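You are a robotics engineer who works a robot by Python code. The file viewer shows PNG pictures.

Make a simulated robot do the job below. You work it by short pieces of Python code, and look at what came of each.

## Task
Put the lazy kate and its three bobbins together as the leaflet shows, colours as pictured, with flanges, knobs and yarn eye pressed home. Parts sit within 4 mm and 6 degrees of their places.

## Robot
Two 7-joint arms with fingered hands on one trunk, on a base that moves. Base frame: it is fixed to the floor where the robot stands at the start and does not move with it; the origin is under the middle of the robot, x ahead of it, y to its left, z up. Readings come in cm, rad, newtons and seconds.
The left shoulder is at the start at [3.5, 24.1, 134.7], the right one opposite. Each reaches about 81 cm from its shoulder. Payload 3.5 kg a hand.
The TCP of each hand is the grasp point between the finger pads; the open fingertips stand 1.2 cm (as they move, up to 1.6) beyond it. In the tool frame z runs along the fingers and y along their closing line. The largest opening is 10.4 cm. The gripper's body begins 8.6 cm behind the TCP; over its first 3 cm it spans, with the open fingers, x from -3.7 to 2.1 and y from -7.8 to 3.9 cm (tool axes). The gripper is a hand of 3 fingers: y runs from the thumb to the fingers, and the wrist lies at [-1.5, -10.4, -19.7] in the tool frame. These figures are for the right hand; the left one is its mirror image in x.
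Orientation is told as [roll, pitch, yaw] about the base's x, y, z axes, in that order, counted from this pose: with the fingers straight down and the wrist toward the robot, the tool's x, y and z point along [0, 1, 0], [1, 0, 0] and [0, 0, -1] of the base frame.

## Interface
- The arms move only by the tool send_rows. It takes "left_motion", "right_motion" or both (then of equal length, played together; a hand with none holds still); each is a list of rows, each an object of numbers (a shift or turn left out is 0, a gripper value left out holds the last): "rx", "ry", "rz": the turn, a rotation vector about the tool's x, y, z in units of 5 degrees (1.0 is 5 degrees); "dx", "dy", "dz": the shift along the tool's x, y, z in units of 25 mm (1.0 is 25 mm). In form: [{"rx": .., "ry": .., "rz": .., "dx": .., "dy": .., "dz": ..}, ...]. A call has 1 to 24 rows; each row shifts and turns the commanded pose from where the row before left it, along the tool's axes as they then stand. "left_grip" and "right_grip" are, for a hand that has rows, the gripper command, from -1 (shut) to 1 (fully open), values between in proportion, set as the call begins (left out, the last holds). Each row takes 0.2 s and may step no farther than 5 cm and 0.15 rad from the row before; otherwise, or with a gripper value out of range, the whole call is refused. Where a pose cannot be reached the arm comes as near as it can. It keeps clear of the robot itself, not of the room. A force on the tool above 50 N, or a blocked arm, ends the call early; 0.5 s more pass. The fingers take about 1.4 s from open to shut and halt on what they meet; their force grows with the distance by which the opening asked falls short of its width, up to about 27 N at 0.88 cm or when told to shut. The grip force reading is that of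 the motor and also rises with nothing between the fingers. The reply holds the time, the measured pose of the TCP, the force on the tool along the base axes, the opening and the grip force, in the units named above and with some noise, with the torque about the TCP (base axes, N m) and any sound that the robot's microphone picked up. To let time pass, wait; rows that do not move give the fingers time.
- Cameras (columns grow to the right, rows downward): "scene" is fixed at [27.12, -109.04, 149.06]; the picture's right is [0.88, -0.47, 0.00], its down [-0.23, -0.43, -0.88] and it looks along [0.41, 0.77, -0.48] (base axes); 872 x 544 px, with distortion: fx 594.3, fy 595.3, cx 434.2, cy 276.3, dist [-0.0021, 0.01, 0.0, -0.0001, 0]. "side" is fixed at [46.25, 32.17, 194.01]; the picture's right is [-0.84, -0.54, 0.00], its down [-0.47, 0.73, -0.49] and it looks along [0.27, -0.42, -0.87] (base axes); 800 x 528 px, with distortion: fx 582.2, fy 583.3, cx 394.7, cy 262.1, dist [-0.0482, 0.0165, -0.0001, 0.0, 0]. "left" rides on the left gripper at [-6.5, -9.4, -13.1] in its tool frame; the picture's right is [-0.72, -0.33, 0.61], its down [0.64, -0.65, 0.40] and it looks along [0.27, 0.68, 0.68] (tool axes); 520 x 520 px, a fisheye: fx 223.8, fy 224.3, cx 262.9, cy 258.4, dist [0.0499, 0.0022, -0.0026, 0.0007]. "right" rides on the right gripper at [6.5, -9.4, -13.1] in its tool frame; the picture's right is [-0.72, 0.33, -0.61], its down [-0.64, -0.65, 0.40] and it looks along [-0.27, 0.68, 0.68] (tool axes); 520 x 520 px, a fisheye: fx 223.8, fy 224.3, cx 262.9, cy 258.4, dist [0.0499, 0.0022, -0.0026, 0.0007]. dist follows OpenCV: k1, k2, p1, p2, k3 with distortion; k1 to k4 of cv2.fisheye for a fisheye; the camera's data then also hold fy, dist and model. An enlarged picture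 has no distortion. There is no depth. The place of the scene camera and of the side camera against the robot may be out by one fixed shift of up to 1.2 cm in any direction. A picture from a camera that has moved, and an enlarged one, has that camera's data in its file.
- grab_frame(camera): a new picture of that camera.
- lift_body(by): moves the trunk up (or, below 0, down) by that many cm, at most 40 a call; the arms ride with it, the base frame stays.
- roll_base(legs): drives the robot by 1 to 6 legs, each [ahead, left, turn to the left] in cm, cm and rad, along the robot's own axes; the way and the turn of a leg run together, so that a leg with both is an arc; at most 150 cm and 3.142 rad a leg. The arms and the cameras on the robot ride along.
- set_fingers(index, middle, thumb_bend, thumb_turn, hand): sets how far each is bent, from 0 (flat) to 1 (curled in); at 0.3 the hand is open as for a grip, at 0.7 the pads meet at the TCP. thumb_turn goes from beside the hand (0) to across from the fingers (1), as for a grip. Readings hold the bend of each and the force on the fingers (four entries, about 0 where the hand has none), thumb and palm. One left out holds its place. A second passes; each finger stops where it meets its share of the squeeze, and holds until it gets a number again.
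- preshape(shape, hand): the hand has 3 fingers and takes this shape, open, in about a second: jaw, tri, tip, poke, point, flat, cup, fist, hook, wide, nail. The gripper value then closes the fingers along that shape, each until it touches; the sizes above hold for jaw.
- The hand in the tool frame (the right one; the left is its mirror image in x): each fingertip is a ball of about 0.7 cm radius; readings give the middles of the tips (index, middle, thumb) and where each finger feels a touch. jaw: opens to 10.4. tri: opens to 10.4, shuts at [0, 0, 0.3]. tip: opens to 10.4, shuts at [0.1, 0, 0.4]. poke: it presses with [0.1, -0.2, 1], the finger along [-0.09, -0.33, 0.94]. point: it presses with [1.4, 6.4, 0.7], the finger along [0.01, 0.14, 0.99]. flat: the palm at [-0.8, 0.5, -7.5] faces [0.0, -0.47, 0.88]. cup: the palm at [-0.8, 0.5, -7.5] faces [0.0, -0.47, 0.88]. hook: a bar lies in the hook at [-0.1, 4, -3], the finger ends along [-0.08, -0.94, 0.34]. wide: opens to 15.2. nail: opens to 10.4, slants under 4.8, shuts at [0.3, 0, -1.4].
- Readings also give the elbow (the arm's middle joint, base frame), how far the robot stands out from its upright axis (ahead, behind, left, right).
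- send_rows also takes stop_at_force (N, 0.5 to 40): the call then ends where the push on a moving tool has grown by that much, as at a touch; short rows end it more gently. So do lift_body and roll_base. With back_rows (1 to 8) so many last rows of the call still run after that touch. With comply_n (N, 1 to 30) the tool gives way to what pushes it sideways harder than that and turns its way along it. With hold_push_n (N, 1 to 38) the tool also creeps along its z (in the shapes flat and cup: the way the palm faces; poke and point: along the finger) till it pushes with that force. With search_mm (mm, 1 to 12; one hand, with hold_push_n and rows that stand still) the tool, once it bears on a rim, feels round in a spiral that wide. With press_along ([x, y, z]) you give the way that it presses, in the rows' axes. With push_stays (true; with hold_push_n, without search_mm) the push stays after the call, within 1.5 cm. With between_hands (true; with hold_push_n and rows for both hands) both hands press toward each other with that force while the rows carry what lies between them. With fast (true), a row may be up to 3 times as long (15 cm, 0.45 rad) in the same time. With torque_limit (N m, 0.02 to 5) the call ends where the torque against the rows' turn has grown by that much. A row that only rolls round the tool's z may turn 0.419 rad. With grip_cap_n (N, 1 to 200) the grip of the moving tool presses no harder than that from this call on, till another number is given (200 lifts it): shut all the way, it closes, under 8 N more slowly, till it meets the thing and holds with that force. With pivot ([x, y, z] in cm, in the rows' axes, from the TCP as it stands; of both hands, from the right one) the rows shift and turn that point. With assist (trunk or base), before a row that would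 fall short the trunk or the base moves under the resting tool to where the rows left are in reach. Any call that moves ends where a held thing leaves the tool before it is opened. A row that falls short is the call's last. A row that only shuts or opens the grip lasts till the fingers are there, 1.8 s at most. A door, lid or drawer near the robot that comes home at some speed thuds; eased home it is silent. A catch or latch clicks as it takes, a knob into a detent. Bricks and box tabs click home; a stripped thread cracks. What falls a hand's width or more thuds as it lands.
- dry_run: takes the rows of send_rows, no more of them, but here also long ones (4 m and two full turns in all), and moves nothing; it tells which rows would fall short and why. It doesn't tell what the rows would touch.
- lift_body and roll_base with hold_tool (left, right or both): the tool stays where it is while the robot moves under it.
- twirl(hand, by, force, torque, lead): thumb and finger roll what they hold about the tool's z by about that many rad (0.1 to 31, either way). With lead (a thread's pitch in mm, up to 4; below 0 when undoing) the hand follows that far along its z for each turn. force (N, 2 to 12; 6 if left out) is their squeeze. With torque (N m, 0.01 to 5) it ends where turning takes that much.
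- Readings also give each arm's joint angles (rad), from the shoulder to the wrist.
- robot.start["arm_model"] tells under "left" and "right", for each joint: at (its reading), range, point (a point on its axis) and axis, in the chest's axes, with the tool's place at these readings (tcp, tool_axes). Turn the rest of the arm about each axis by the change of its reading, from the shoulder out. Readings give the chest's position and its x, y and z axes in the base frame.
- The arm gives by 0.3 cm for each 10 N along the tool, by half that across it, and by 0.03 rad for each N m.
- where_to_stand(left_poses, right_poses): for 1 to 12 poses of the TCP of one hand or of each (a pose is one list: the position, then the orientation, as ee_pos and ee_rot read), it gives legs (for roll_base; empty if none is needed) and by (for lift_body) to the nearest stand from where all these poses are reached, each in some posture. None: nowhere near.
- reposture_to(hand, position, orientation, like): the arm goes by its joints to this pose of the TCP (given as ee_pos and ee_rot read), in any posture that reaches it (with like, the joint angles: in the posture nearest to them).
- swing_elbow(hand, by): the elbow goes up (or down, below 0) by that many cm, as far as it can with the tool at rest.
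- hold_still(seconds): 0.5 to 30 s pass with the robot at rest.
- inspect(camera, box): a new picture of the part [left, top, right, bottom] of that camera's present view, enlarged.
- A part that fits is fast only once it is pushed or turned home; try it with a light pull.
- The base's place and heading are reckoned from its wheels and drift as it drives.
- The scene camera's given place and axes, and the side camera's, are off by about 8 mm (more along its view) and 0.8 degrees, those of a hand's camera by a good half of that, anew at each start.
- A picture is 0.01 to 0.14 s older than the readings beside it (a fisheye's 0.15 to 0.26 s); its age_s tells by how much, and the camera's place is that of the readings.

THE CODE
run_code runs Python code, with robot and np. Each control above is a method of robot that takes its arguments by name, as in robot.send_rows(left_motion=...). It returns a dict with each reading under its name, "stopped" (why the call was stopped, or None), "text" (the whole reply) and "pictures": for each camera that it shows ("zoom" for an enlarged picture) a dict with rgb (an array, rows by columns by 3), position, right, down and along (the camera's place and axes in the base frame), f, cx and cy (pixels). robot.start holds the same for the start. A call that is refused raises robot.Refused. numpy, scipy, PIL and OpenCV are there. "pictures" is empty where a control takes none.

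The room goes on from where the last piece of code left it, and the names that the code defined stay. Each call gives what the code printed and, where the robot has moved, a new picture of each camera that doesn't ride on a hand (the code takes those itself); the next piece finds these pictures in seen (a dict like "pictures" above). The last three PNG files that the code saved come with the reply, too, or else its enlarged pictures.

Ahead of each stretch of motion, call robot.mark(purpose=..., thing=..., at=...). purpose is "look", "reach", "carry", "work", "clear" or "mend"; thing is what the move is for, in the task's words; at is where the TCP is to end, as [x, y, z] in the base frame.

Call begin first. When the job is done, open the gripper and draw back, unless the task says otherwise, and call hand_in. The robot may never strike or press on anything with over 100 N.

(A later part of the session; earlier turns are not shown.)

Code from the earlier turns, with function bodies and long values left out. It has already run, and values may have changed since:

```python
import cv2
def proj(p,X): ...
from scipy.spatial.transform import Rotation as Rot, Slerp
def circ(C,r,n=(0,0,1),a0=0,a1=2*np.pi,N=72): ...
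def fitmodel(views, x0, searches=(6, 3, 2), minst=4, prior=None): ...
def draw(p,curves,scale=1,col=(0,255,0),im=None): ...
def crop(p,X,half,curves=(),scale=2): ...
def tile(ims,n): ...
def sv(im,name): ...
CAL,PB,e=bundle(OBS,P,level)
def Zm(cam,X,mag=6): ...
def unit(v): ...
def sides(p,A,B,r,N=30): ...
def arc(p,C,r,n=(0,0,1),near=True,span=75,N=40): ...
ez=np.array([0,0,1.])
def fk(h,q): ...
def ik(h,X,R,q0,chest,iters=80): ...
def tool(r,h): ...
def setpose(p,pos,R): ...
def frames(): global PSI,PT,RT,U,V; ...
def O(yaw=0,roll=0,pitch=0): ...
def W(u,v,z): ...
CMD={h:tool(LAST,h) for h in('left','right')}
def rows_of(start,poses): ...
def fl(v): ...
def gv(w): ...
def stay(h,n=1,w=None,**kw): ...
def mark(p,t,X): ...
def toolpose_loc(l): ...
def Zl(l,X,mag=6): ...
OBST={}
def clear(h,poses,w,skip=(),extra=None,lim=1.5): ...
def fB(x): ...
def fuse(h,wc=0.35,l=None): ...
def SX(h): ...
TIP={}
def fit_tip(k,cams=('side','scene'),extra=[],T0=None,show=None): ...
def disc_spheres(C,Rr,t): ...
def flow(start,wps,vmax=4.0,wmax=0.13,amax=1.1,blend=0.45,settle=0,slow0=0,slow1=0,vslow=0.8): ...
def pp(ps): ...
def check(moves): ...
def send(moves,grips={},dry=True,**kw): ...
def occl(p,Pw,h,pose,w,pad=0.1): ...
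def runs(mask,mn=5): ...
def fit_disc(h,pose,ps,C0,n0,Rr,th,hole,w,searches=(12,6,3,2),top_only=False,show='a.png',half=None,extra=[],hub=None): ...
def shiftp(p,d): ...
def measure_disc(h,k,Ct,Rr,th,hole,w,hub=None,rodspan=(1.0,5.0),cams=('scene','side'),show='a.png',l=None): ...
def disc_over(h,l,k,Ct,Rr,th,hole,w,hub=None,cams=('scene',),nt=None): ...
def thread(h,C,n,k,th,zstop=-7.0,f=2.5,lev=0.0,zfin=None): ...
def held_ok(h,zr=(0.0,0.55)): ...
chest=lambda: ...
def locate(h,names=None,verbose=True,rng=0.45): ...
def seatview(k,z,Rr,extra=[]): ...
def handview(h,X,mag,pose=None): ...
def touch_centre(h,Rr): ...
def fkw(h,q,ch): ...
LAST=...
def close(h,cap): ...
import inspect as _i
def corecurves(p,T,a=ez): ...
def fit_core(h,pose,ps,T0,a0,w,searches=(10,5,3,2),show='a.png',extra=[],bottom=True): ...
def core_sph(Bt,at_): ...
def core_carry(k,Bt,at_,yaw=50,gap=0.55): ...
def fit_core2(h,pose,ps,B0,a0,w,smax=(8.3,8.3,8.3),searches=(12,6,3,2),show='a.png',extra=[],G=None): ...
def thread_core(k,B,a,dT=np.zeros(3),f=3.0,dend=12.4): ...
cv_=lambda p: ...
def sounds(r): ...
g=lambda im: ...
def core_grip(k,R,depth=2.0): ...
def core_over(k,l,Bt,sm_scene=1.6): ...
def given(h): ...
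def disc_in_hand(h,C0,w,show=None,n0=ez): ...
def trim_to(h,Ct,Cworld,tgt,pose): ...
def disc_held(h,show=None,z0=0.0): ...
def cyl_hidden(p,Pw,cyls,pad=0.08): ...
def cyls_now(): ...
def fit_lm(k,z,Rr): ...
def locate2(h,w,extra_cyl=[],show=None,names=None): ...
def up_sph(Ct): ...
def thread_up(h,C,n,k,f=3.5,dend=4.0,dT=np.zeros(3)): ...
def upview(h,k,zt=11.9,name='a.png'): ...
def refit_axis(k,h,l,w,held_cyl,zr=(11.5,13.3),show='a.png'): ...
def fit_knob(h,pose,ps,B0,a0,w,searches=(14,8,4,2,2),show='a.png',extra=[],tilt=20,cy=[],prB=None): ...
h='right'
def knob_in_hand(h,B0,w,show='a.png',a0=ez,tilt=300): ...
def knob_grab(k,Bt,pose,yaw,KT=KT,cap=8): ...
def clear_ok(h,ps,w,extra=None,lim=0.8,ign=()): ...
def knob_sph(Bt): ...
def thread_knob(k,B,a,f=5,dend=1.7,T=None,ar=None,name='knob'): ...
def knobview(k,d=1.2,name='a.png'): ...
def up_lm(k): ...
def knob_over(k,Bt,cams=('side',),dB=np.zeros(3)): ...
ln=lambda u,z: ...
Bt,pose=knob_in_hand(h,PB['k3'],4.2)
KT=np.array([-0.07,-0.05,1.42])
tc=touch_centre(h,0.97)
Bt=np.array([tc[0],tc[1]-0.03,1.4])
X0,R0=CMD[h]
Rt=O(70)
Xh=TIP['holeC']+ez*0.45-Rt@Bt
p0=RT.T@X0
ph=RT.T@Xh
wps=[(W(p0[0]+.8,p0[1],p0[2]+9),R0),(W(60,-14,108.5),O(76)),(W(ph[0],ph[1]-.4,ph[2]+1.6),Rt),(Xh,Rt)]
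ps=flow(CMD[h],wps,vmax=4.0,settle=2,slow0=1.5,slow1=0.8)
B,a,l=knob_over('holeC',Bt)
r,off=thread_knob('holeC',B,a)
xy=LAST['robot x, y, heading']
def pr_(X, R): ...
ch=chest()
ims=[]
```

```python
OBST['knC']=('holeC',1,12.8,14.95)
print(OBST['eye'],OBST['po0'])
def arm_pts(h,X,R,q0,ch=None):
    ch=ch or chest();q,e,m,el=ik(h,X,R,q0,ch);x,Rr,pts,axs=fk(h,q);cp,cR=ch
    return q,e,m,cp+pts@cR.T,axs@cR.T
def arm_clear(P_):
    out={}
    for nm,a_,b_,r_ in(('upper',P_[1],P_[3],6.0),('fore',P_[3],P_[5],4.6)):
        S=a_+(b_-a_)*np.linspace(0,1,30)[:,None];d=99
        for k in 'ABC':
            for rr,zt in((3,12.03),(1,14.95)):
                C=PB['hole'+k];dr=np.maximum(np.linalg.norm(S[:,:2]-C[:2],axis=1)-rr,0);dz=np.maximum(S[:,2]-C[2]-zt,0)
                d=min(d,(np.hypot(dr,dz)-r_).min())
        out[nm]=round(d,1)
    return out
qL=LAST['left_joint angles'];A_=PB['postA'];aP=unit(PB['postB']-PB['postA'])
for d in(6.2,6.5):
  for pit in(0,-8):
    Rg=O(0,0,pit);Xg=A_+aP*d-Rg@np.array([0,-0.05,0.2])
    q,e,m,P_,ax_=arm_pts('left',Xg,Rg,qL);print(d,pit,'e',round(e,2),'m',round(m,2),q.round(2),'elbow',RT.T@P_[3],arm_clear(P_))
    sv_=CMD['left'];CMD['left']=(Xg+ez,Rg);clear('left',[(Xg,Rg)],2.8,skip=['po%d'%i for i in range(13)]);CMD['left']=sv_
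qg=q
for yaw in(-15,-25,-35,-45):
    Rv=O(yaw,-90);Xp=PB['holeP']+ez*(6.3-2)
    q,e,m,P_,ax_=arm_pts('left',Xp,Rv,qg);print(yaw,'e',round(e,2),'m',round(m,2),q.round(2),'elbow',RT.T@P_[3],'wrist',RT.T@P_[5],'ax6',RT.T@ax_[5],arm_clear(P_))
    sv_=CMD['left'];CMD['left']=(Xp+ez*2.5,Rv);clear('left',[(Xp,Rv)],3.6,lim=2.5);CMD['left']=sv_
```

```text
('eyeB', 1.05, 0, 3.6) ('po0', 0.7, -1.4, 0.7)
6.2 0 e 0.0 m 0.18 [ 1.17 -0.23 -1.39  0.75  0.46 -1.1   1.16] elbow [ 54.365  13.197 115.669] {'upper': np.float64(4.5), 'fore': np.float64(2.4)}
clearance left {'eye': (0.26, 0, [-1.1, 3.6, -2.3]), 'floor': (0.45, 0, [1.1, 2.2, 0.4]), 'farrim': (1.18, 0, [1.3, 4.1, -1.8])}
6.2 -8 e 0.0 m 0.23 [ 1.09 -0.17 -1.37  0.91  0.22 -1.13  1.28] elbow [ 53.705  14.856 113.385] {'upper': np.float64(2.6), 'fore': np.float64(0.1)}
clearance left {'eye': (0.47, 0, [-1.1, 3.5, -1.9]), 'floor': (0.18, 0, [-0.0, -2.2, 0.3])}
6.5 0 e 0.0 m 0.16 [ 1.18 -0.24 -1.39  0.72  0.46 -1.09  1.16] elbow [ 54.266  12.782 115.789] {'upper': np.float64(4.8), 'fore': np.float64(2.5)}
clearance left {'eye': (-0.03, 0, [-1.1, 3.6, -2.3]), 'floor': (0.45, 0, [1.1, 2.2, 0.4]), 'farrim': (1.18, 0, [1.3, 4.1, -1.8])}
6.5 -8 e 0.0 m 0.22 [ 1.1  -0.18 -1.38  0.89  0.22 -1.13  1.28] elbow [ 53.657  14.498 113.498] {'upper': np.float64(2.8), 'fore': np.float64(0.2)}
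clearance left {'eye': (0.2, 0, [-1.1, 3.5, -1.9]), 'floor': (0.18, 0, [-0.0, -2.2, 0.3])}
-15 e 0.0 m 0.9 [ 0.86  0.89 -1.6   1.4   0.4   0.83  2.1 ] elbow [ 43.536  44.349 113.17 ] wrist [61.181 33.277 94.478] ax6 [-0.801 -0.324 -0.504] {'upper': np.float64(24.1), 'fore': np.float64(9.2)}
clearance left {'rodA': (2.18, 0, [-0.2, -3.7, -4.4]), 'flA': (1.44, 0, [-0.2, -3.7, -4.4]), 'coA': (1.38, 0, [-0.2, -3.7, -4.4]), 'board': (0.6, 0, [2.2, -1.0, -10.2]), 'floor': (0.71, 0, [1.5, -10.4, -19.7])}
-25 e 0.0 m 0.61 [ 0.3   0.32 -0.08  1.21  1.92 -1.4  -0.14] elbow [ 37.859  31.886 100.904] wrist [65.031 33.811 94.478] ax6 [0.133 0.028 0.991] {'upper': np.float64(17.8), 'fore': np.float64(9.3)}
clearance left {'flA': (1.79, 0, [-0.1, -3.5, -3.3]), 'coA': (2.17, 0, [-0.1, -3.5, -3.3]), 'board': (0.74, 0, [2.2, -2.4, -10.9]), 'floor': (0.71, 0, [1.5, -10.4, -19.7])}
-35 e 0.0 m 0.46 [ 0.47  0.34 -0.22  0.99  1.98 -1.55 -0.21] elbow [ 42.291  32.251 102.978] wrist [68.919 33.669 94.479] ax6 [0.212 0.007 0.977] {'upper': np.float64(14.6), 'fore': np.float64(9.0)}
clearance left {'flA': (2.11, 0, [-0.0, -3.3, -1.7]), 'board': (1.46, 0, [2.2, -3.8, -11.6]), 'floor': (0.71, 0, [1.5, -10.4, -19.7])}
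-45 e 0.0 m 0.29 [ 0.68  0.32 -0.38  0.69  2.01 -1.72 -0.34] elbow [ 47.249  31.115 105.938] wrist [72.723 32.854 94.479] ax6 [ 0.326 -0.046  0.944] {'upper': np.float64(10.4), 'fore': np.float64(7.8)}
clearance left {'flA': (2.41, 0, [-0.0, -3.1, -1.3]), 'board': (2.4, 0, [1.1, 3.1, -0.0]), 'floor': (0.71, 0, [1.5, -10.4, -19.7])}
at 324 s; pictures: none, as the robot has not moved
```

```python
def ik3(h,X,R,q0,q3,ch,iters=60):
    cp,cR=ch;Xc=cR.T@(np.array(X)-cp);Rc=cR.T@R;q=np.array(q0,float);q[2]=q3;fr=[0,1,3,4,5,6]
    for it in range(iters):
        x,Rr,pts,axs=fk(h,q)
        e=np.r_[(Xc-x)/30,Rot.from_matrix(Rc@Rr.T).as_rotvec()]
        J=np.vstack([np.cross(axs,x-pts).T/30,axs.T])[:,fr]
        dq=J.T@np.linalg.solve(J@J.T+1e-4*np.eye(6),e);dq*=min(1,0.3/max(1e-9,np.abs(dq).max()));q[fr]+=dq
    x,Rr,pts,axs=fk(h,q)
    return q,np.linalg.norm(Xc-x)+30*np.linalg.norm(Rot.from_matrix(Rc@Rr.T).as_rotvec()),cp+pts@cR.T
def arm_clear(P_):
    out={}
    for nm,a_,b_,r_ in(('upper',P_[1],P_[3],4.0),('elbow',P_[3],P_[3],5.4),('fore',P_[3],P_[5],3.6),('wrist',P_[5],P_[5],4.9)):
        S=a_+(b_-a_)*np.linspace(0,1,30)[:,None];d=99
        for k in 'ABC':
            for rr,zt in((3,12.03),(1,14.95)):
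                C=PB['hole'+k];dr=np.maximum(np.linalg.norm(S[:,:2]-C[:2],axis=1)-rr,0);dz=np.maximum(S[:,2]-C[2]-zt,0)
                d=min(d,(np.hypot(dr,dz)-r_).min())
        out[nm]=round(float(d),1)
    return out
ch=chest();print('left now',LAST['left_joint angles'],RT.T@np.array(LAST['left_elbow']))
dP=6.2;RgL=O(0);XgL=A_+aP*dP-RgL@np.array([0,-0.05,0.2])
for q3 in(-1.0,-1.2,-1.4,-1.6,-1.8,-2.0):
    q,e,P_=ik3('left',XgL,RgL,qg,q3,ch);print(q3,round(e,2),q.round(2),RT.T@P_[3],arm_clear(P_))
Rv=O(-30,-90);Xh=PB['holeP']+ez*(dP+0.6)-Rv@np.array([0,-0.05,0.2])
pg=RT.T@XgL
wps=[(W(pg[0]-.5,pg[1]+.3,99),RgL),(W(76,4,106),O(-22,-45)),(W(70,11,104),Rv),(Xh+ez*2.2,Rv),(Xh,Rv)]
pc=flow((XgL,RgL),wps,vmax=3.5,wmax=0.12,settle=2,slow0=1.5,slow1=0.8)
print(len(pc))
for q3 in(-1.3,-1.6):
    q=qg;mn={}
    for X,R in pc:
        q,e,P_=ik3('left',X,R,q,q3,ch,iters=25)
        for k,v in arm_clear(P_).items(): mn[k]=min(mn.get(k,99),v)
        if e>0.3: print('err',e,RT.T@X)
    print(q3,mn,q.round(2),RT.T@P_[3])
post_sph=np.array([[dP-s,-0.05,0.2,0.7] for s in np.linspace(0.7,11.3,14)])
sv_=CMD['left'];CMD['left']=(XgL,RgL);clear('left',pc,1.0,extra=post_sph,skip=['po%d'%i for i in range(13)],lim=2.5);CMD['left']=sv_
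fuse('left')
pa=flow(CMD['left'],[(W(81,-3,104),O(-3)),(XgL+ez*6,RgL),(XgL+ez*0.9,RgL)],vmax=4,settle=2,slow1=1.2)
print(len(pa),check({'left':pa}))
print(robot.dry_run(left_motion=rows_of(CMD['left'],pa[::3]+[(XgL,RgL)]+pc[1::2]+[(Xh-ez*2.7,Rv)]))['text'])
```

```text
left now [1.689, 1.154, -1.613, 1.873, 1.388, -0.948, 0.349] [ 43.491  48.941 128.61 ]
-1.0 0.0 [ 1.02 -0.28 -1.    0.75  0.11 -1.15  0.98] [ 52.349  11.934 112.998] {'upper': 6.1, 'elbow': 4.7, 'fore': 1.8, 'wrist': 6.8}
-1.2 0.0 [ 1.1  -0.25 -1.2   0.75  0.29 -1.13  1.07] [ 53.441  12.736 114.245] {'upper': 6.0, 'elbow': 4.6, 'fore': 2.5, 'wrist': 6.8}
-1.4 0.0 [ 1.18 -0.22 -1.4   0.75  0.47 -1.1   1.16] [ 54.401  13.209 115.734] {'upper': 6.6, 'elbow': 5.2, 'fore': 3.4, 'wrist': 6.8}
-1.6 0.0 [ 1.26 -0.22 -1.6   0.75  0.64 -1.05  1.25] [ 55.18   13.332 117.383] {'upper': 7.7, 'elbow': 6.3, 'fore': 4.4, 'wrist': 6.8}
-1.8 0.0 [ 1.34 -0.23 -1.8   0.75  0.82 -0.99  1.33] [ 55.739  13.099 119.11 ] {'upper': 9.2, 'elbow': 7.8, 'fore': 5.3, 'wrist': 6.8}
-2.0 0.0 [ 1.42 -0.26 -2.    0.75  1.   -0.92  1.39] [ 56.047  12.52  120.824] {'upper': 10.9, 'elbow': 9.5, 'fore': 5.7, 'wrist': 6.8}
27
-1.3 {'upper': 6.1, 'elbow': 4.7, 'fore': 3.2, 'wrist': 7.1} [ 0.81  0.79 -1.3   1.21  3.01 -1.07 -0.59] [ 44.755  42.234 111.634]
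-1.6 {'upper': 7.8, 'elbow': 6.4, 'fore': 4.7, 'wrist': 7.1} [ 0.98  0.81 -1.6   1.21  3.26 -1.07 -0.74] [ 46.616  42.482 114.021]
clearance left {'eye': (0.41, 0, [-1.1, 3.2, -2.1]), 'cr00': (-0.36, 0, [4.7, -0.0, 0.2]), 'cr01': (-0.36, 0, [4.7, -0.0, 0.2]), 'cr10': (-0.35, 0, [-3.5, -0.0, 0.2]), 'cr11': (-0.34, 0, [-3.5, -0.0, 0.2]), 'upA': (2.14, 22, [-0.2, -3.0, -3.8]), 'board': (0.6, 26, [5.5, -0.0, 0.2]), 'floor': (0.72, 0, [1.1, 1.3, 0.4]), 'farrim': (1.68, 0, [1.3, 3.9, -2.0])}
19 True
every row is in reach
left fingertips at the last pose, as now bent (base frame): [[69.5, -12.2, 96.4], [69.5, -12.2, 94.7], [63.4, -5.4, 95.8]]
at 324 s; pictures: scene, side
```

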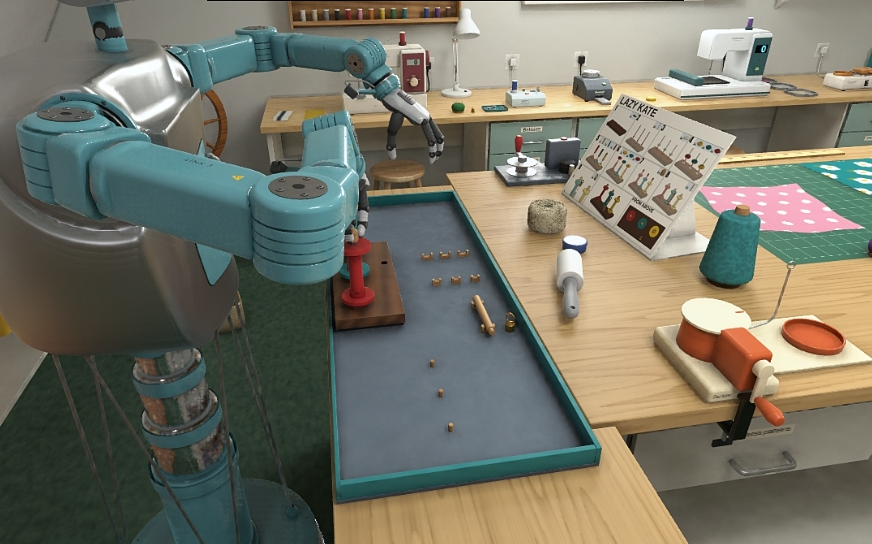

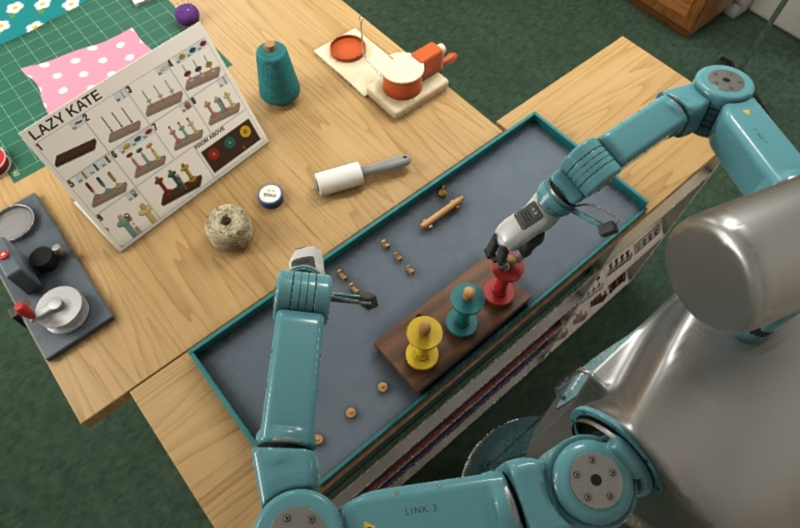

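```python
def fk_w(h,q,ch):
    x,Rr,pts,axs=fk(h,q);cp,cR=ch;return cp+cR@x,cR@Rr,cp+pts@cR.T
qa,e,_=ik3('left',XgL+ez*7,RgL,qg,-1.55,ch);print(qa.round(2),e)
qb,e,_=ik3('left',Xh+ez*3,Rv,np.array([0.86,0.89,-1.6,1.4,0.4,0.83,2.1]),-1.55,ch);print(qb.round(2),e)
qc,e,_=ik3('left',Xh-ez*2.7,Rv,qb,-1.55,ch);print(qc.round(2),e)
for t in np.linspace(0,1,9):
    X,R,P_=fk_w('left',qa+(qb-qa)*t,ch)
    Rt_=RT.T@R
    print(round(t,2),(RT.T@X).round(1),'x',Rt_[:,0].round(2),'z',Rt_[:,2].round(2),'foot',(RT.T@(X+R@[dP,0,0])).round(1),arm_clear(P_))
```

```text
[ 1.38 -0.15 -1.55  0.95  0.71 -1.21  1.25] 1.4707590101299077e-14
[ 1.    0.87 -1.55  1.33  0.07  1.01  2.48] 2.667351296304484e-14
[ 0.91  0.74 -1.55  1.09  0.07  1.13  2.39] 5.321199707567702e-14
0.0 [82.3 -9.5 97.4] x [-0.  1. -0.] z [-0.  0. -1.] foot [82.3 -3.3 97.4] {'upper': 10.2, 'elbow': 8.8, 'fore': 9.2, 'wrist': 10.9}
0.12 [86.  -8.8 96.6] x [-0.01  0.97 -0.24] z [ 0.1  -0.24 -0.97] foot [85.9 -2.8 95.1] {'upper': 8.8, 'elbow': 7.4, 'fore': 7.6, 'wrist': 10.0}
0.25 [88.1 -7.5 96.6] x [ 0.03  0.89 -0.46] z [ 0.16 -0.46 -0.87] foot [88.3 -2.  93.7] {'upper': 8.7, 'elbow': 7.3, 'fore': 5.6, 'wrist': 9.7}
0.38 [88.5 -5.7 97.1] x [ 0.09  0.76 -0.64] z [ 0.17 -0.65 -0.74] foot [89.  -1.  93.1] {'upper': 10.1, 'elbow': 8.7, 'fore': 4.0, 'wrist': 8.3}
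0.5 [87.  -3.4 97.8] x [ 0.15  0.6  -0.78] z [ 0.12 -0.8  -0.59] foot [87.9  0.3 93. ] {'upper': 12.6, 'elbow': 11.2, 'fore': 3.9, 'wrist': 7.5}
0.62 [83.8 -0.6 98.6] x [ 0.19  0.43 -0.88] z [ 0.01 -0.9  -0.44] foot [84.9  2.1 93.2] {'upper': 15.5, 'elbow': 14.1, 'fore': 4.5, 'wrist': 6.0}
0.75 [79.1  2.8 99.5] x [ 0.18  0.26 -0.95] z [-0.14 -0.95 -0.29] foot [80.2  4.5 93.6] {'upper': 18.8, 'elbow': 17.4, 'fore': 6.3, 'wrist': 6.3}
0.88 [ 73.1   6.9 100.4] x [ 0.12  0.11 -0.99] z [-0.32 -0.94 -0.14] foot [73.8  7.6 94.3] {'upper': 22.3, 'elbow': 21.0, 'fore': 9.2, 'wrist': 8.1}
1.0 [ 66.3  11.7 101.5] x [-0.  0. -1.] z [-0.5  -0.87  0.  ] foot [66.3 11.7 95.3] {'upper': 25.6, 'elbow': 24.7, 'fore': 12.3, 'wrist': 11.0}
at 324 s; pictures: none, as the robot has not moved
```

```python
def jpath(qa,qb,bump,n=7):
    return [fk_w('left',qa+(qb-qa)*t+np.sin(np.pi*t)*np.array(bump),ch) for t in np.linspace(0,1,n)]
for bump in([0.13,0.1,0,0.35,0,0,0],[0.16,0.2,0,0.5,0,0,0]):
    print(bump)
    for X,R,P_ in jpath(qa,qb,bump):
        Rt_=RT.T@R
        print((RT.T@X).round(1),'x',Rt_[:,0].round(2),'z',Rt_[:,2].round(2),'foot',(RT.T@(X+R@[dP,0,0])).round(1),arm_clear(P_))
```

```text
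[0.13, 0.1, 0, 0.35, 0, 0, 0]
[82.3 -9.5 97.4] x [-0.  1. -0.] z [-0.  0. -1.] foot [82.3 -3.3 97.4] {'upper': 10.2, 'elbow': 8.8, 'fore': 9.2, 'wrist': 10.9}
[ 85.2 -11.1 101.5] x [ 0.14  0.93 -0.35] z [ 0.15 -0.37 -0.92] foot [86.  -5.3 99.3] {'upper': 10.7, 'elbow': 9.3, 'fore': 9.4, 'wrist': 10.7}
[ 84.  -11.1 106.2] x [ 0.3   0.73 -0.62] z [ 0.13 -0.67 -0.73] foot [ 85.8  -6.5 102.4] {'upper': 13.4, 'elbow': 12.0, 'fore': 8.7, 'wrist': 10.0}
[ 80.5  -8.6 109.1] x [ 0.38  0.47 -0.8 ] z [-0.   -0.86 -0.51] foot [ 82.9  -5.7 104.2] {'upper': 16.9, 'elbow': 15.5, 'fore': 7.4, 'wrist': 9.0}
[ 76.6  -3.6 108.9] x [ 0.35  0.23 -0.91] z [-0.18 -0.93 -0.31] foot [ 78.8  -2.2 103.3] {'upper': 20.1, 'elbow': 18.7, 'fore': 6.3, 'wrist': 5.9}
[ 72.2   3.3 105.8] x [ 0.22  0.07 -0.97] z [-0.35 -0.92 -0.15] foot [73.6  3.7 99.8] {'upper': 22.9, 'elbow': 21.6, 'fore': 7.0, 'wrist': 5.8}
[ 66.3  11.7 101.5] x [-0.  0. -1.] z [-0.5  -0.87  0.  ] foot [66.3 11.7 95.3] {'upper': 25.6, 'elbow': 24.7, 'fore': 12.3, 'wrist': 11.0}
[0.16, 0.2, 0, 0.5, 0, 0, 0]
[82.3 -9.5 97.4] x [-0.  1. -0.] z [-0.  0. -1.] foot [82.3 -3.3 97.4] {'upper': 10.2, 'elbow': 8.8, 'fore': 9.2, 'wrist': 10.9}
[ 84.8 -10.3 102.6] x [ 0.16  0.92 -0.35] z [ 0.15 -0.38 -0.91] foot [ 85.8  -4.6 100.4] {'upper': 11.6, 'elbow': 10.2, 'fore': 9.8, 'wrist': 11.1}
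[ 82.3  -9.7 108.3] x [ 0.34  0.71 -0.62] z [ 0.13 -0.69 -0.72] foot [ 84.4  -5.4 104.4] {'upper': 15.8, 'elbow': 14.4, 'fore': 9.7, 'wrist': 10.1}
[ 77.9  -7.1 111.7] x [ 0.43  0.44 -0.79] z [-0.03 -0.87 -0.5 ] foot [ 80.5  -4.4 106.8] {'upper': 19.9, 'elbow': 18.5, 'fore': 8.5, 'wrist': 8.6}
[ 74.1  -2.5 111.4] x [ 0.39  0.21 -0.9 ] z [-0.21 -0.93 -0.3 ] foot [ 76.5  -1.2 105.8] {'upper': 22.7, 'elbow': 21.4, 'fore': 6.9, 'wrist': 5.9}
[ 70.9   3.9 107.4] x [ 0.24  0.06 -0.97] z [-0.37 -0.92 -0.15] foot [ 72.3   4.2 101.4] {'upper': 24.3, 'elbow': 23.1, 'fore': 7.2, 'wrist': 5.9}
[ 66.3  11.7 101.5] x [-0.  0. -1.] z [-0.5  -0.87  0.  ] foot [66.3 11.7 95.3] {'upper': 25.6, 'elbow': 24.7, 'fore': 12.3, 'wrist': 11.0}
at 324 s; pictures: none, as the robot has not moved
```

```python
h='right'
X0,R0=CMD[h]
mark('clear','knob',X0)
r=stay(h,1,w=4.2)
fuse(h);X0,R0=CMD[h];p0=RT.T@X0
XwR=W(77,-33,96);RwR=O(85)
ps=flow(CMD[h],[(W(p0[0],p0[1],110.3),R0),(W(68,-20,108),O(78)),(XwR,RwR)],vmax=4.2,blend=0.35)
clear_ok(h,ps,4.2,ign=('knC',))
fuse('left')
pa=flow(CMD['left'],[(W(81,-1,105),O(-3)),(XgL+ez*7,RgL),(XgL+ez*1.0,RgL)],vmax=3.6,settle=2,slow1=1.5)
clear_ok('left',pa,3.0,ign=['po%d'%i for i in range(13)]+['eye'])
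print(len(ps),len(pa))
n_=24;pa=[CMD['left']]*(n_-len(pa))+pa;ps=ps+[ps[-1]]*(n_-len(ps))
print([round(float(np.linalg.norm(a_[0]-b_[0]))) for a_,b_ in zip(ps,pa)])
mark('reach','post',XgL)
r=send({h:ps,'left':pa},{'left':gv(2.9)}); print(r['stopped'])
print('left elbow',RT.T@np.array(r['left_elbow']))
X,R,P_=fk_w('left',np.array(r['left_joint angles']),chest());print(arm_clear(P_))
l=given('left');pose=toolpose_loc(l)
def pcur(p,A,a,s0=0.4,s1=10.7): return sides(p,A+a*s0,A+a*s1,.7,60)
ps_=[Zl(l,A_+aP*7,4),Zm('right',A_+aP*7,6),Zm('side',A_+aP*7,6),Zm('scene',A_+aP*7,6)]
sv(tile([cv2.resize(crop(p,A_+aP*7,250,pcur(p,A_,aP)+[circ(A_,.55,aP,N=16),circ(A_+aP*11.9,.36,aP,N=12)],1),(640,640)) for p in ps_],2),'a.png')
```

```text
off [-0.047  0.017 -0.18 ] [-1.9  0.7 -0. ]
right t 325.1 stop None uvz [ 59.811  -3.309 105.71 ] rpy [ 0.2 -0.3 70.1] F [ 0.208 -0.668 -0.2  ] T [ 0.006 -0.019  0.02 ] w 4.13 gf 0.1
   tips [[0.58, 2.77, 0.38], [-1.08, 2.82, 0.42], [-0.05, -2.89, 0.25]] ff [0.0, 0.0, 0.1, 0.1, 0.1, 0.0] q [1.497, 0.653, -1.511, 2.192, 1.241, -0.997, 0.365]
   >> left_mean force: [0.07, 0.12, -0.03]
   >> right_mean force: [-0.13, 0.22, 0.58]
   >> right joints allow a turn about the tool's z of: [2.443, -3.316]
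clearance right {'upC': (1.33, 0, [-1.1, 2.9, 0.4]), 'knC': (0.93, 0, [0.0, -2.9, 0.3])}
clearance left {'eye': (0.54, 19, [-1.0, 3.4, -1.5]), 'po4': (1.14, 19, [1.1, 2.3, 0.4]), 'po5': (0.88, 19, [1.1, 2.3, 0.4]), 'po6': (0.73, 17, [-0.0, -2.3, 0.3]), 'po7': (0.84, 19, [-0.0, -2.3, 0.3]), 'po8': (1.14, 19, [-0.6, 2.3, 0.4]), 'floor': (1.45, 19, [1.1, 2.3, 0.4])}
16 20
[34, 34, 34, 35, 36, 37, 37, 37, 37, 36, 36, 35, 34, 32, 30, 27, 25, 24, 24, 24, 24, 25, 25, 25]
   off [ 0.067 -0.011  0.14 ] [-6.7  3.6  2.5]
right t 329.9 stop None uvz [ 77.067 -33.011  96.14 ] rpy [ 0.2  0.4 85.1] F [-0.77  -0.554  0.2  ] T [ 0.01   0.003 -0.03 ] w 4.15 gf 0.1
   tips [[0.58, 2.77, 0.38], [-1.08, 2.82, 0.42], [-0.05, -2.89, 0.25]] ff [0.0, 0.1, 0.0, 0.0, 0.1, 0.0] q [1.292, 0.787, -1.34, 0.956, 2.03, -1.304, -1.477]
   >> left_mean force: [-0.12, -0.01, -0.16]
   >> right_mean force: [0.07, 0.1, -0.39]
   >> left joints allow a turn about the tool's z of: [0.873, -0.175]
   >> right joints allow a turn about the tool's z of: [4.014, -0.524]
   off [-0.057 -0.233  0.058] [-3. -1. -7.]
left t 329.9 stop None uvz [82.205 -9.697 91.43 ] rpy [-0.2 -0.1 -0.4] F [ 0.293  0.405 -1.   ] T [-0.023 -0.028  0.   ] w 2.62 gf 0.0
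   tips [[-0.61, 2.26, 0.39], [1.09, 2.07, 0.34], [-0.08, -2.19, 0.33]] ff [0.0, 0.1, 0.0, 0.2, 0.1, 0.1] q [1.306, -0.206, -1.655, 0.785, 0.709, -1.054, 1.272]
   >> left_mean force: [-0.12, -0.01, -0.16]
   >> right_mean force: [0.07, 0.1, -0.39]
   >> left joints allow a turn about the tool's z of: [0.873, -0.175]
   >> right joints allow a turn about the tool's z of: [4.014, -0.524]
None
left elbow [ 55.691  13.716 118.24 ]
{'upper': 8.4, 'elbow': 7.0, 'fore': 5.4, 'wrist': 7.3}
at 330 s; pictures: scene, side, a.png
```

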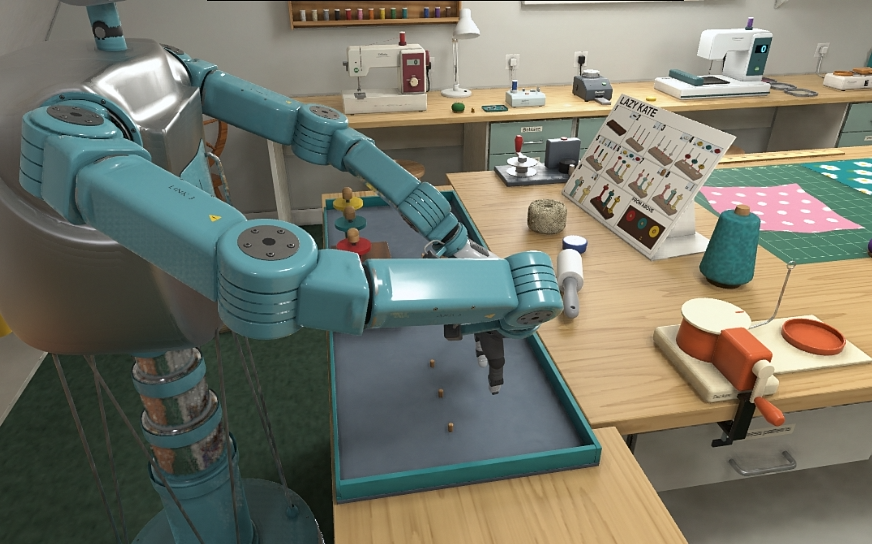

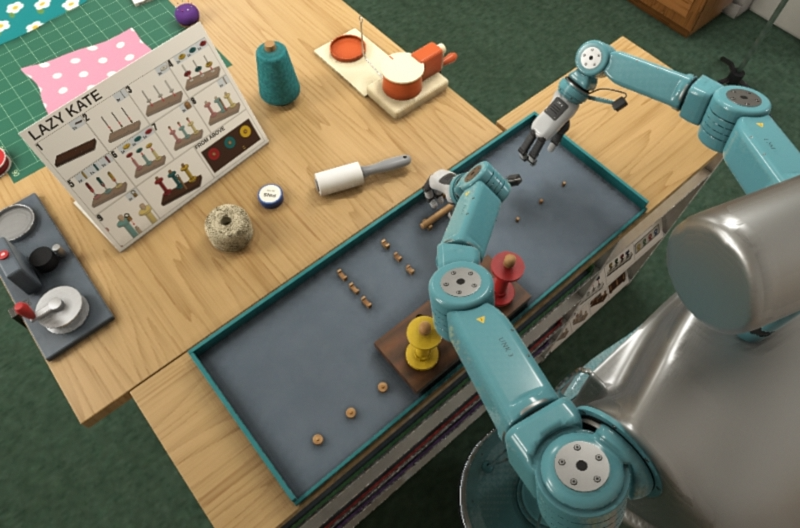

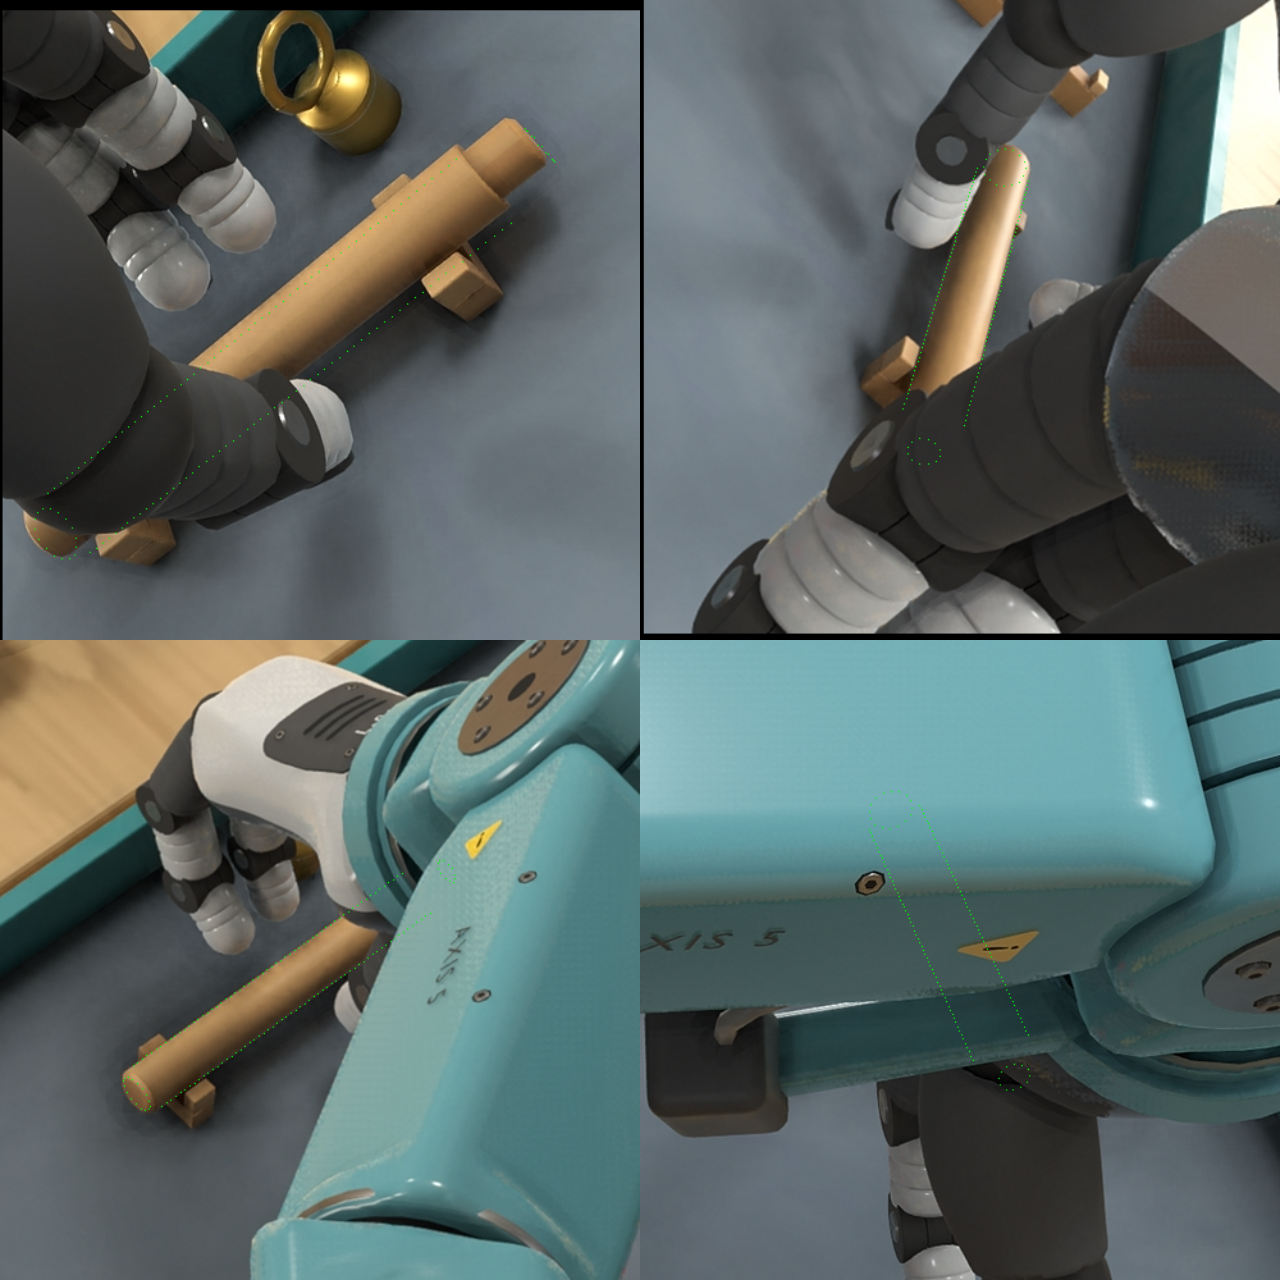

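```python
def post_curves(p,A,a):
    cs=sides(p,A+a*.3,A+a*10.9,.7,70)+sides(p,A+a*11.1,A+a*11.7,.52,8)
    for s_,r_,sg in((0.12,.66,-1),(11.0,.7,1),(11.8,.5,1)):
        Cc=A+a*s_;facing=unit(p['position']-Cc)@a*sg
        cs.append(arc(p,Cc,r_,a,near=facing<0,span=60,N=20))
    return cs
def eye_body(p,B,a=ez): return sides(p,B+a*.1,B+a*1.15,.89,12)+[arc(p,B,.89,a,span=75,N=24)]
def masks(p,cs,h,pose,w):
    idx=[]
    for j,c in enumerate(cs):
        m=~occl(p,c,h,pose,w,pad=0.15);uv=proj(p,c);H_,W_=p['rgb'].shape[:2];m&=(uv[:,0]>14)&(uv[:,0]<W_-14)&(uv[:,1]>14)&(uv[:,1]<H_-14)
        idx+=[(j,r_) for r_ in runs(m)]
    return idx
l=given('left');pose=toolpose_loc(l);print(RT.T@pose[0])
vs=[]
for Xc,fn,mag in((A_+aP*9.5,lambda p:post_curves(p,A_,aP),6),(A_+aP*1,lambda p:post_curves(p,A_,aP),6),(PB['eyeB']+ez,lambda p:eye_body(p,PB['eyeB']),6)):
    p=Zl(l,Xc,mag);cs=fn(p);idx=masks(p,cs,'left',pose,2.7)
    vs.append((p,lambda x,cs=cs,idx=idx:[cs[j][i]+x[:3]+np.cross(x[3:],cs[j][i]-l['pos']) for j,i in idx]))
x0=np.r_[RT@np.array([0.15,0,0.15]),0,0,0]
x,q=fitmodel(vs,x0,searches=(16,10,6,3,2,2),minst=2.5,prior=lambda x:np.r_[x[:3]*2,x[3:]*1500])
def moved(l,x):
    l2=dict(l);l2['pos']=l['pos']-x[:3];l2['R']=Rot.from_rotvec(-x[3:]).as_matrix()@l['R'];l2['full']=setpose(l['full'],l2['pos'],l2['R']);return l2
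l2=moved(l,x);X,R=toolpose_loc(l2)
print(q,RT.T@x[:3],x[3:],'TCP',RT.T@X,'reading',RT.T@tool(LAST,'left')[0],'target',RT.T@XgL)
p=Zm('side',X);tips=[circ(X+R@np.array(t),.72,p['along'],N=24) for t in LAST['left_fingertips']]
sv(tile([cv2.resize(draw(p_,f(x),1),(640,640)) for p_,f in vs]+[cv2.resize(crop(p,X,130,tips,2),(640,640))],2),'a.png')
```

```text
[82.335 -9.505 91.642]
(0.23, 172, 0.74) [0.197 0.105 0.27 ] [ 0.     0.007 -0.001] TCP [82.222 -9.574 91.453] reading [82.205 -9.697 91.43 ] target [82.262 -9.464 90.372]
at 330 s; pictures: a.png
```

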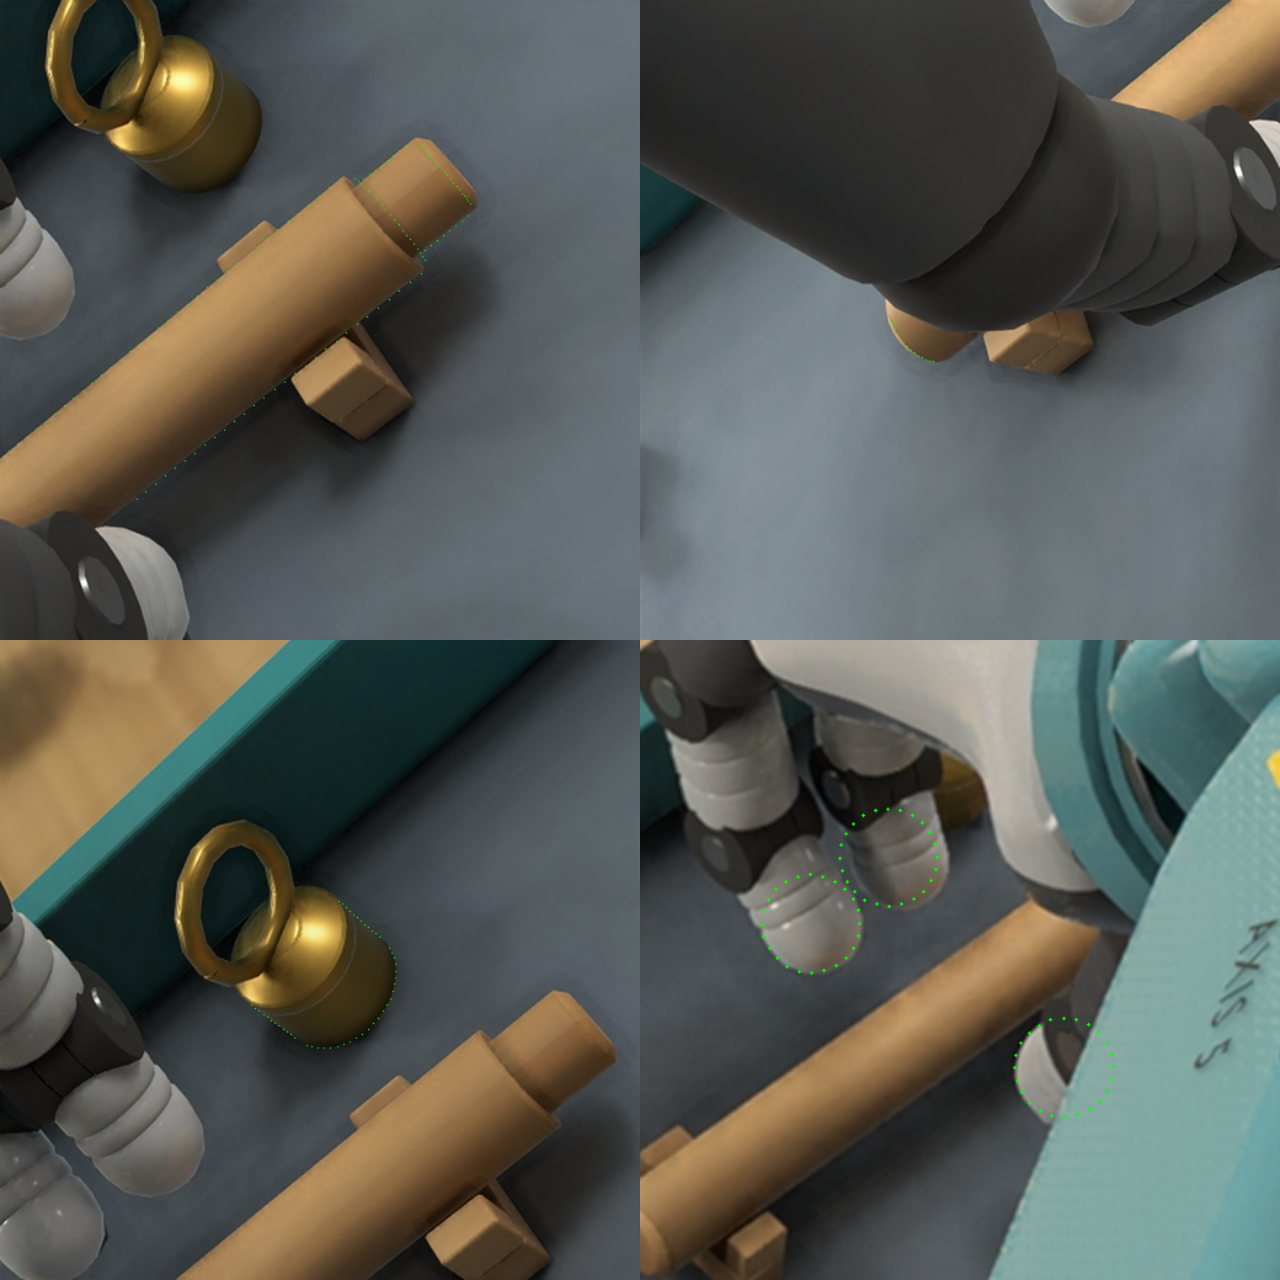

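```python
h='left'
CMD[h]=((X+tool(LAST,h)[0])/2,R)
r=send({h:flow(CMD[h],[(XgL,RgL)],vmax=0.5,settle=2)})
def post_in_hand(w,show='a.png'):
    l=given('left');pose=toolpose_loc(l);vs=[]
    for Xc,fn,mag in((A_+aP*9.5,lambda p:post_curves(p,A_,aP),6),(A_+aP*1,lambda p:post_curves(p,A_,aP),6),(PB['eyeB']+ez,lambda p:eye_body(p,PB['eyeB']),6)):
        p=Zl(l,Xc,mag);cs=fn(p);idx=masks(p,cs,'left',pose,w)
        if idx: vs.append((p,lambda x,cs=cs,idx=idx:[cs[j][i]+x[:3]+np.cross(x[3:],cs[j][i]-l['pos']) for j,i in idx]))
    x,q=fitmodel(vs,np.r_[RT@np.array([0.1,0,0.1]),0,0,0],searches=(16,10,6,3,2,2),minst=2.5,prior=lambda x:np.r_[x[:3]*2,x[3:]*1500])
    l2=moved(l,x);X,R=toolpose_loc(l2)
    print(q,'TCP',RT.T@X,'reading',RT.T@tool(LAST,'left')[0],'target',RT.T@XgL,'axis in tool',R.T@(A_+aP*dP-X),R.T@aP)
    sv(tile([cv2.resize(draw(p_,f(x),1),(640,640)) for p_,f in vs],3),show)
    return X,R
exec(_i.getsource(post_curves).replace("A+a*10.9,.7,70","A+a*10.7,.685,70").replace("(11.0,.7,1)","(10.85,.68,1)").replace("A+a*11.1,","A+a*11.0,"))
X,R=post_in_hand(2.7)
```

```text
off [-0.069  0.077  0.048] [-0.  8.  2.]
left t 331.2 stop None uvz [82.192 -9.387 90.42 ] rpy [0.  0.5 0.1] F [0.293 0.405 0.2  ] T [0.023 0.028 0.01 ] w 2.62 gf 0.2
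   tips [[-0.61, 2.26, 0.39], [1.09, 2.07, 0.34], [-0.08, -2.19, 0.33]] ff [0.1, 0.1, 0.0, 0.1, 0.0, 0.0] q [1.285, -0.216, -1.656, 0.747, 0.703, -1.037, 1.267]
   >> left_mean force: [0.18, 0.1, -0.03]
   >> right_mean force: [0.0, -0.29, -0.14]
   >> left joints allow a turn about the tool's z of: [0.873, -0.175]
(0.31, 167, 0.72) TCP [82.15  -9.306 90.339] reading [82.192 -9.387 90.42 ] target [82.262 -9.464 90.372] axis in tool [-0.159  0.061  0.166] [-1.    -0.002 -0.   ]
at 331 s; pictures: scene, side, a.png
```

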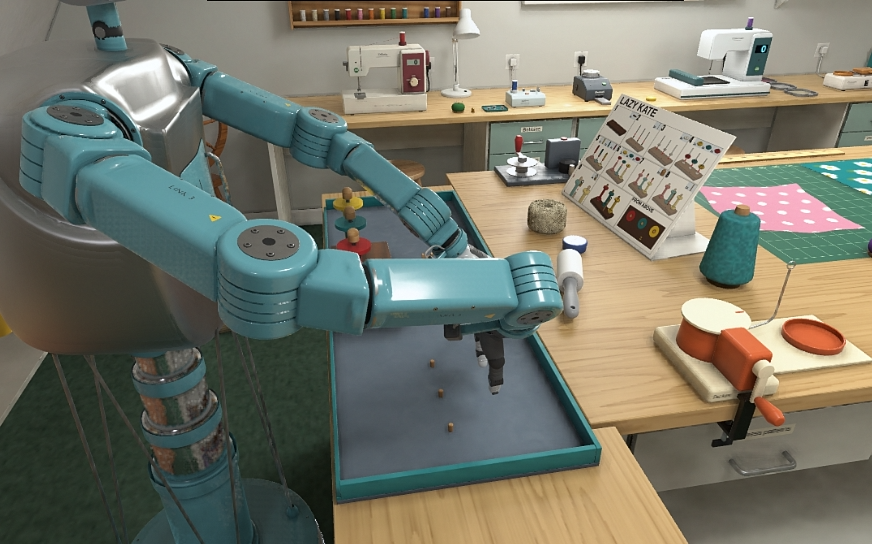

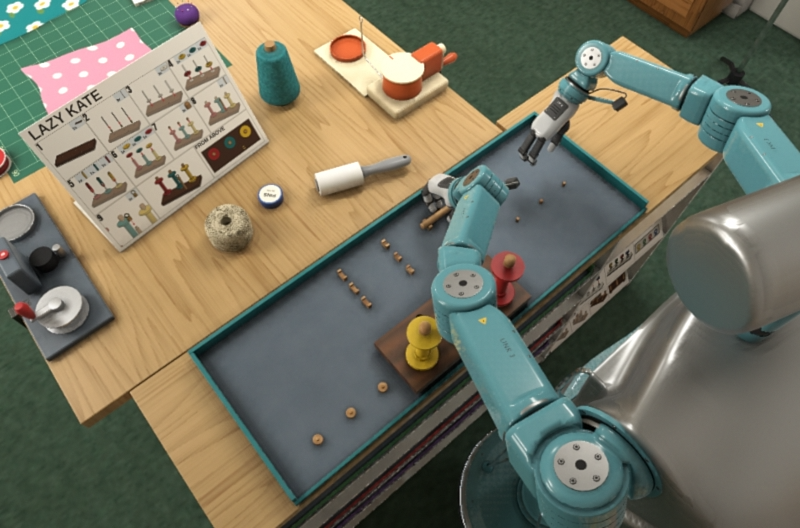

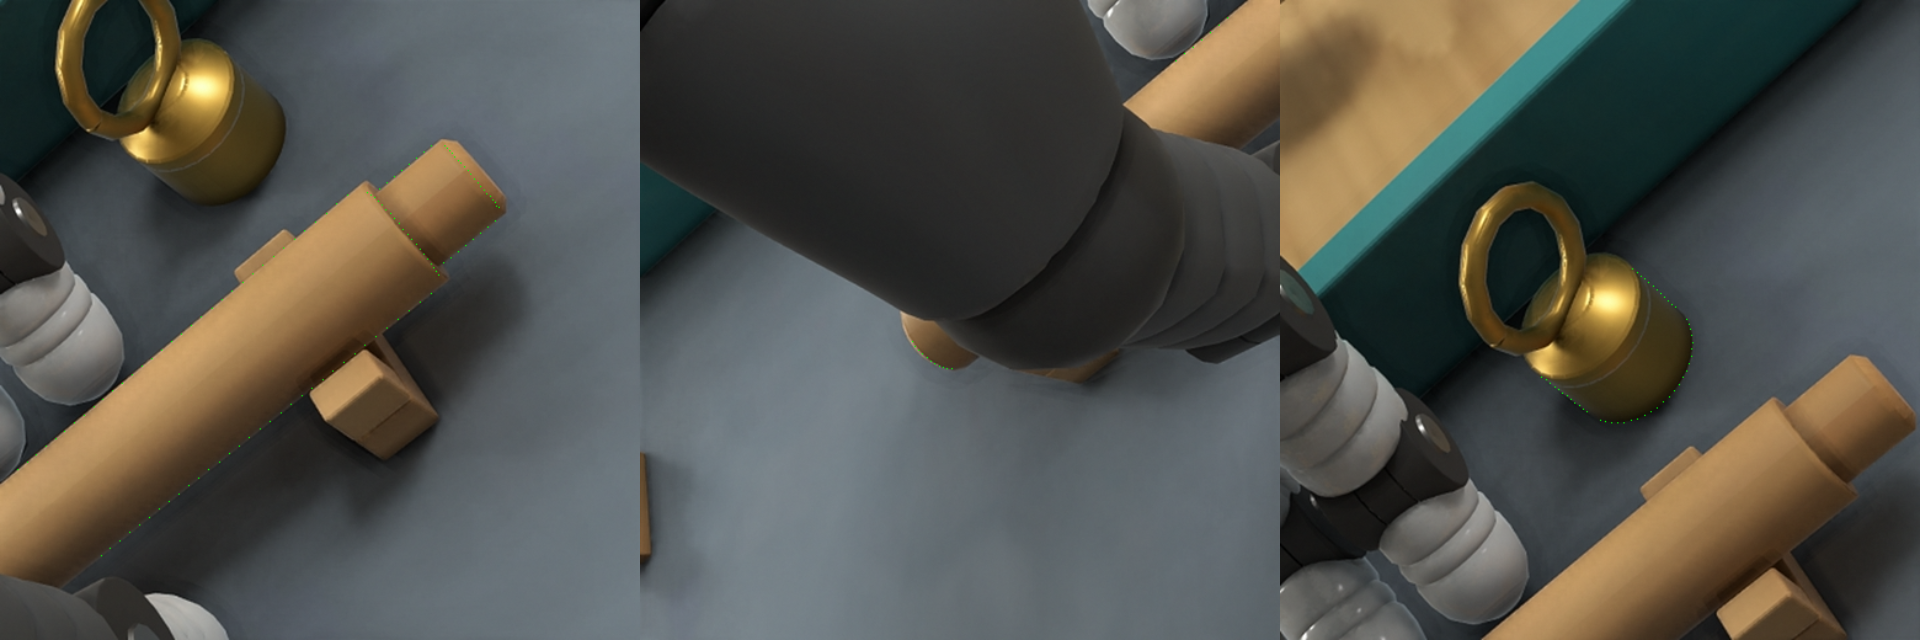

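```python
CMD[h]=((X*2+tool(LAST,h)[0])/3,R)
r=close(h,10)
X,R=post_in_hand(1.0)
```

```text
off [ 0.04  -0.092  0.044] [-2.4 11.6 -2.6]
left t 332.6 stop None uvz [82.204 -9.425 90.41 ] rpy [-0.   0.6  0. ] F [ 1.235  0.071 -0.5  ] T [0. 0. 0.] w 0.87 gf 10.4
   tips [[-0.61, 1.08, 0.37], [1.1, 1.26, 0.4], [0.03, -1.22, 0.33]] ff [7.4, 3.6, 0.1, 0.0, 9.3, 0.0] q [1.285, -0.218, -1.656, 0.744, 0.703, -1.035, 1.265]
   >> left_mean force: [1.09, -0.43, -0.04]
   >> left_touch: [[-0.59, 0.69, 0.38], [1.08, 0.69, 0.3], [0.04, -0.69, 0.25]]
   >> right_mean force: [-0.03, -0.11, -0.11]
   >> left joints allow a turn about the tool's z of: [0.873, -0.175]
(0.34, 142, 0.76) TCP [82.392 -9.278 90.161] reading [82.204 -9.425 90.41 ] target [82.262 -9.464 90.372] axis in tool [-0.186 -0.181 -0.007] [-1.    -0.003  0.007]
at 333 s; pictures: scene, side, a.png
```

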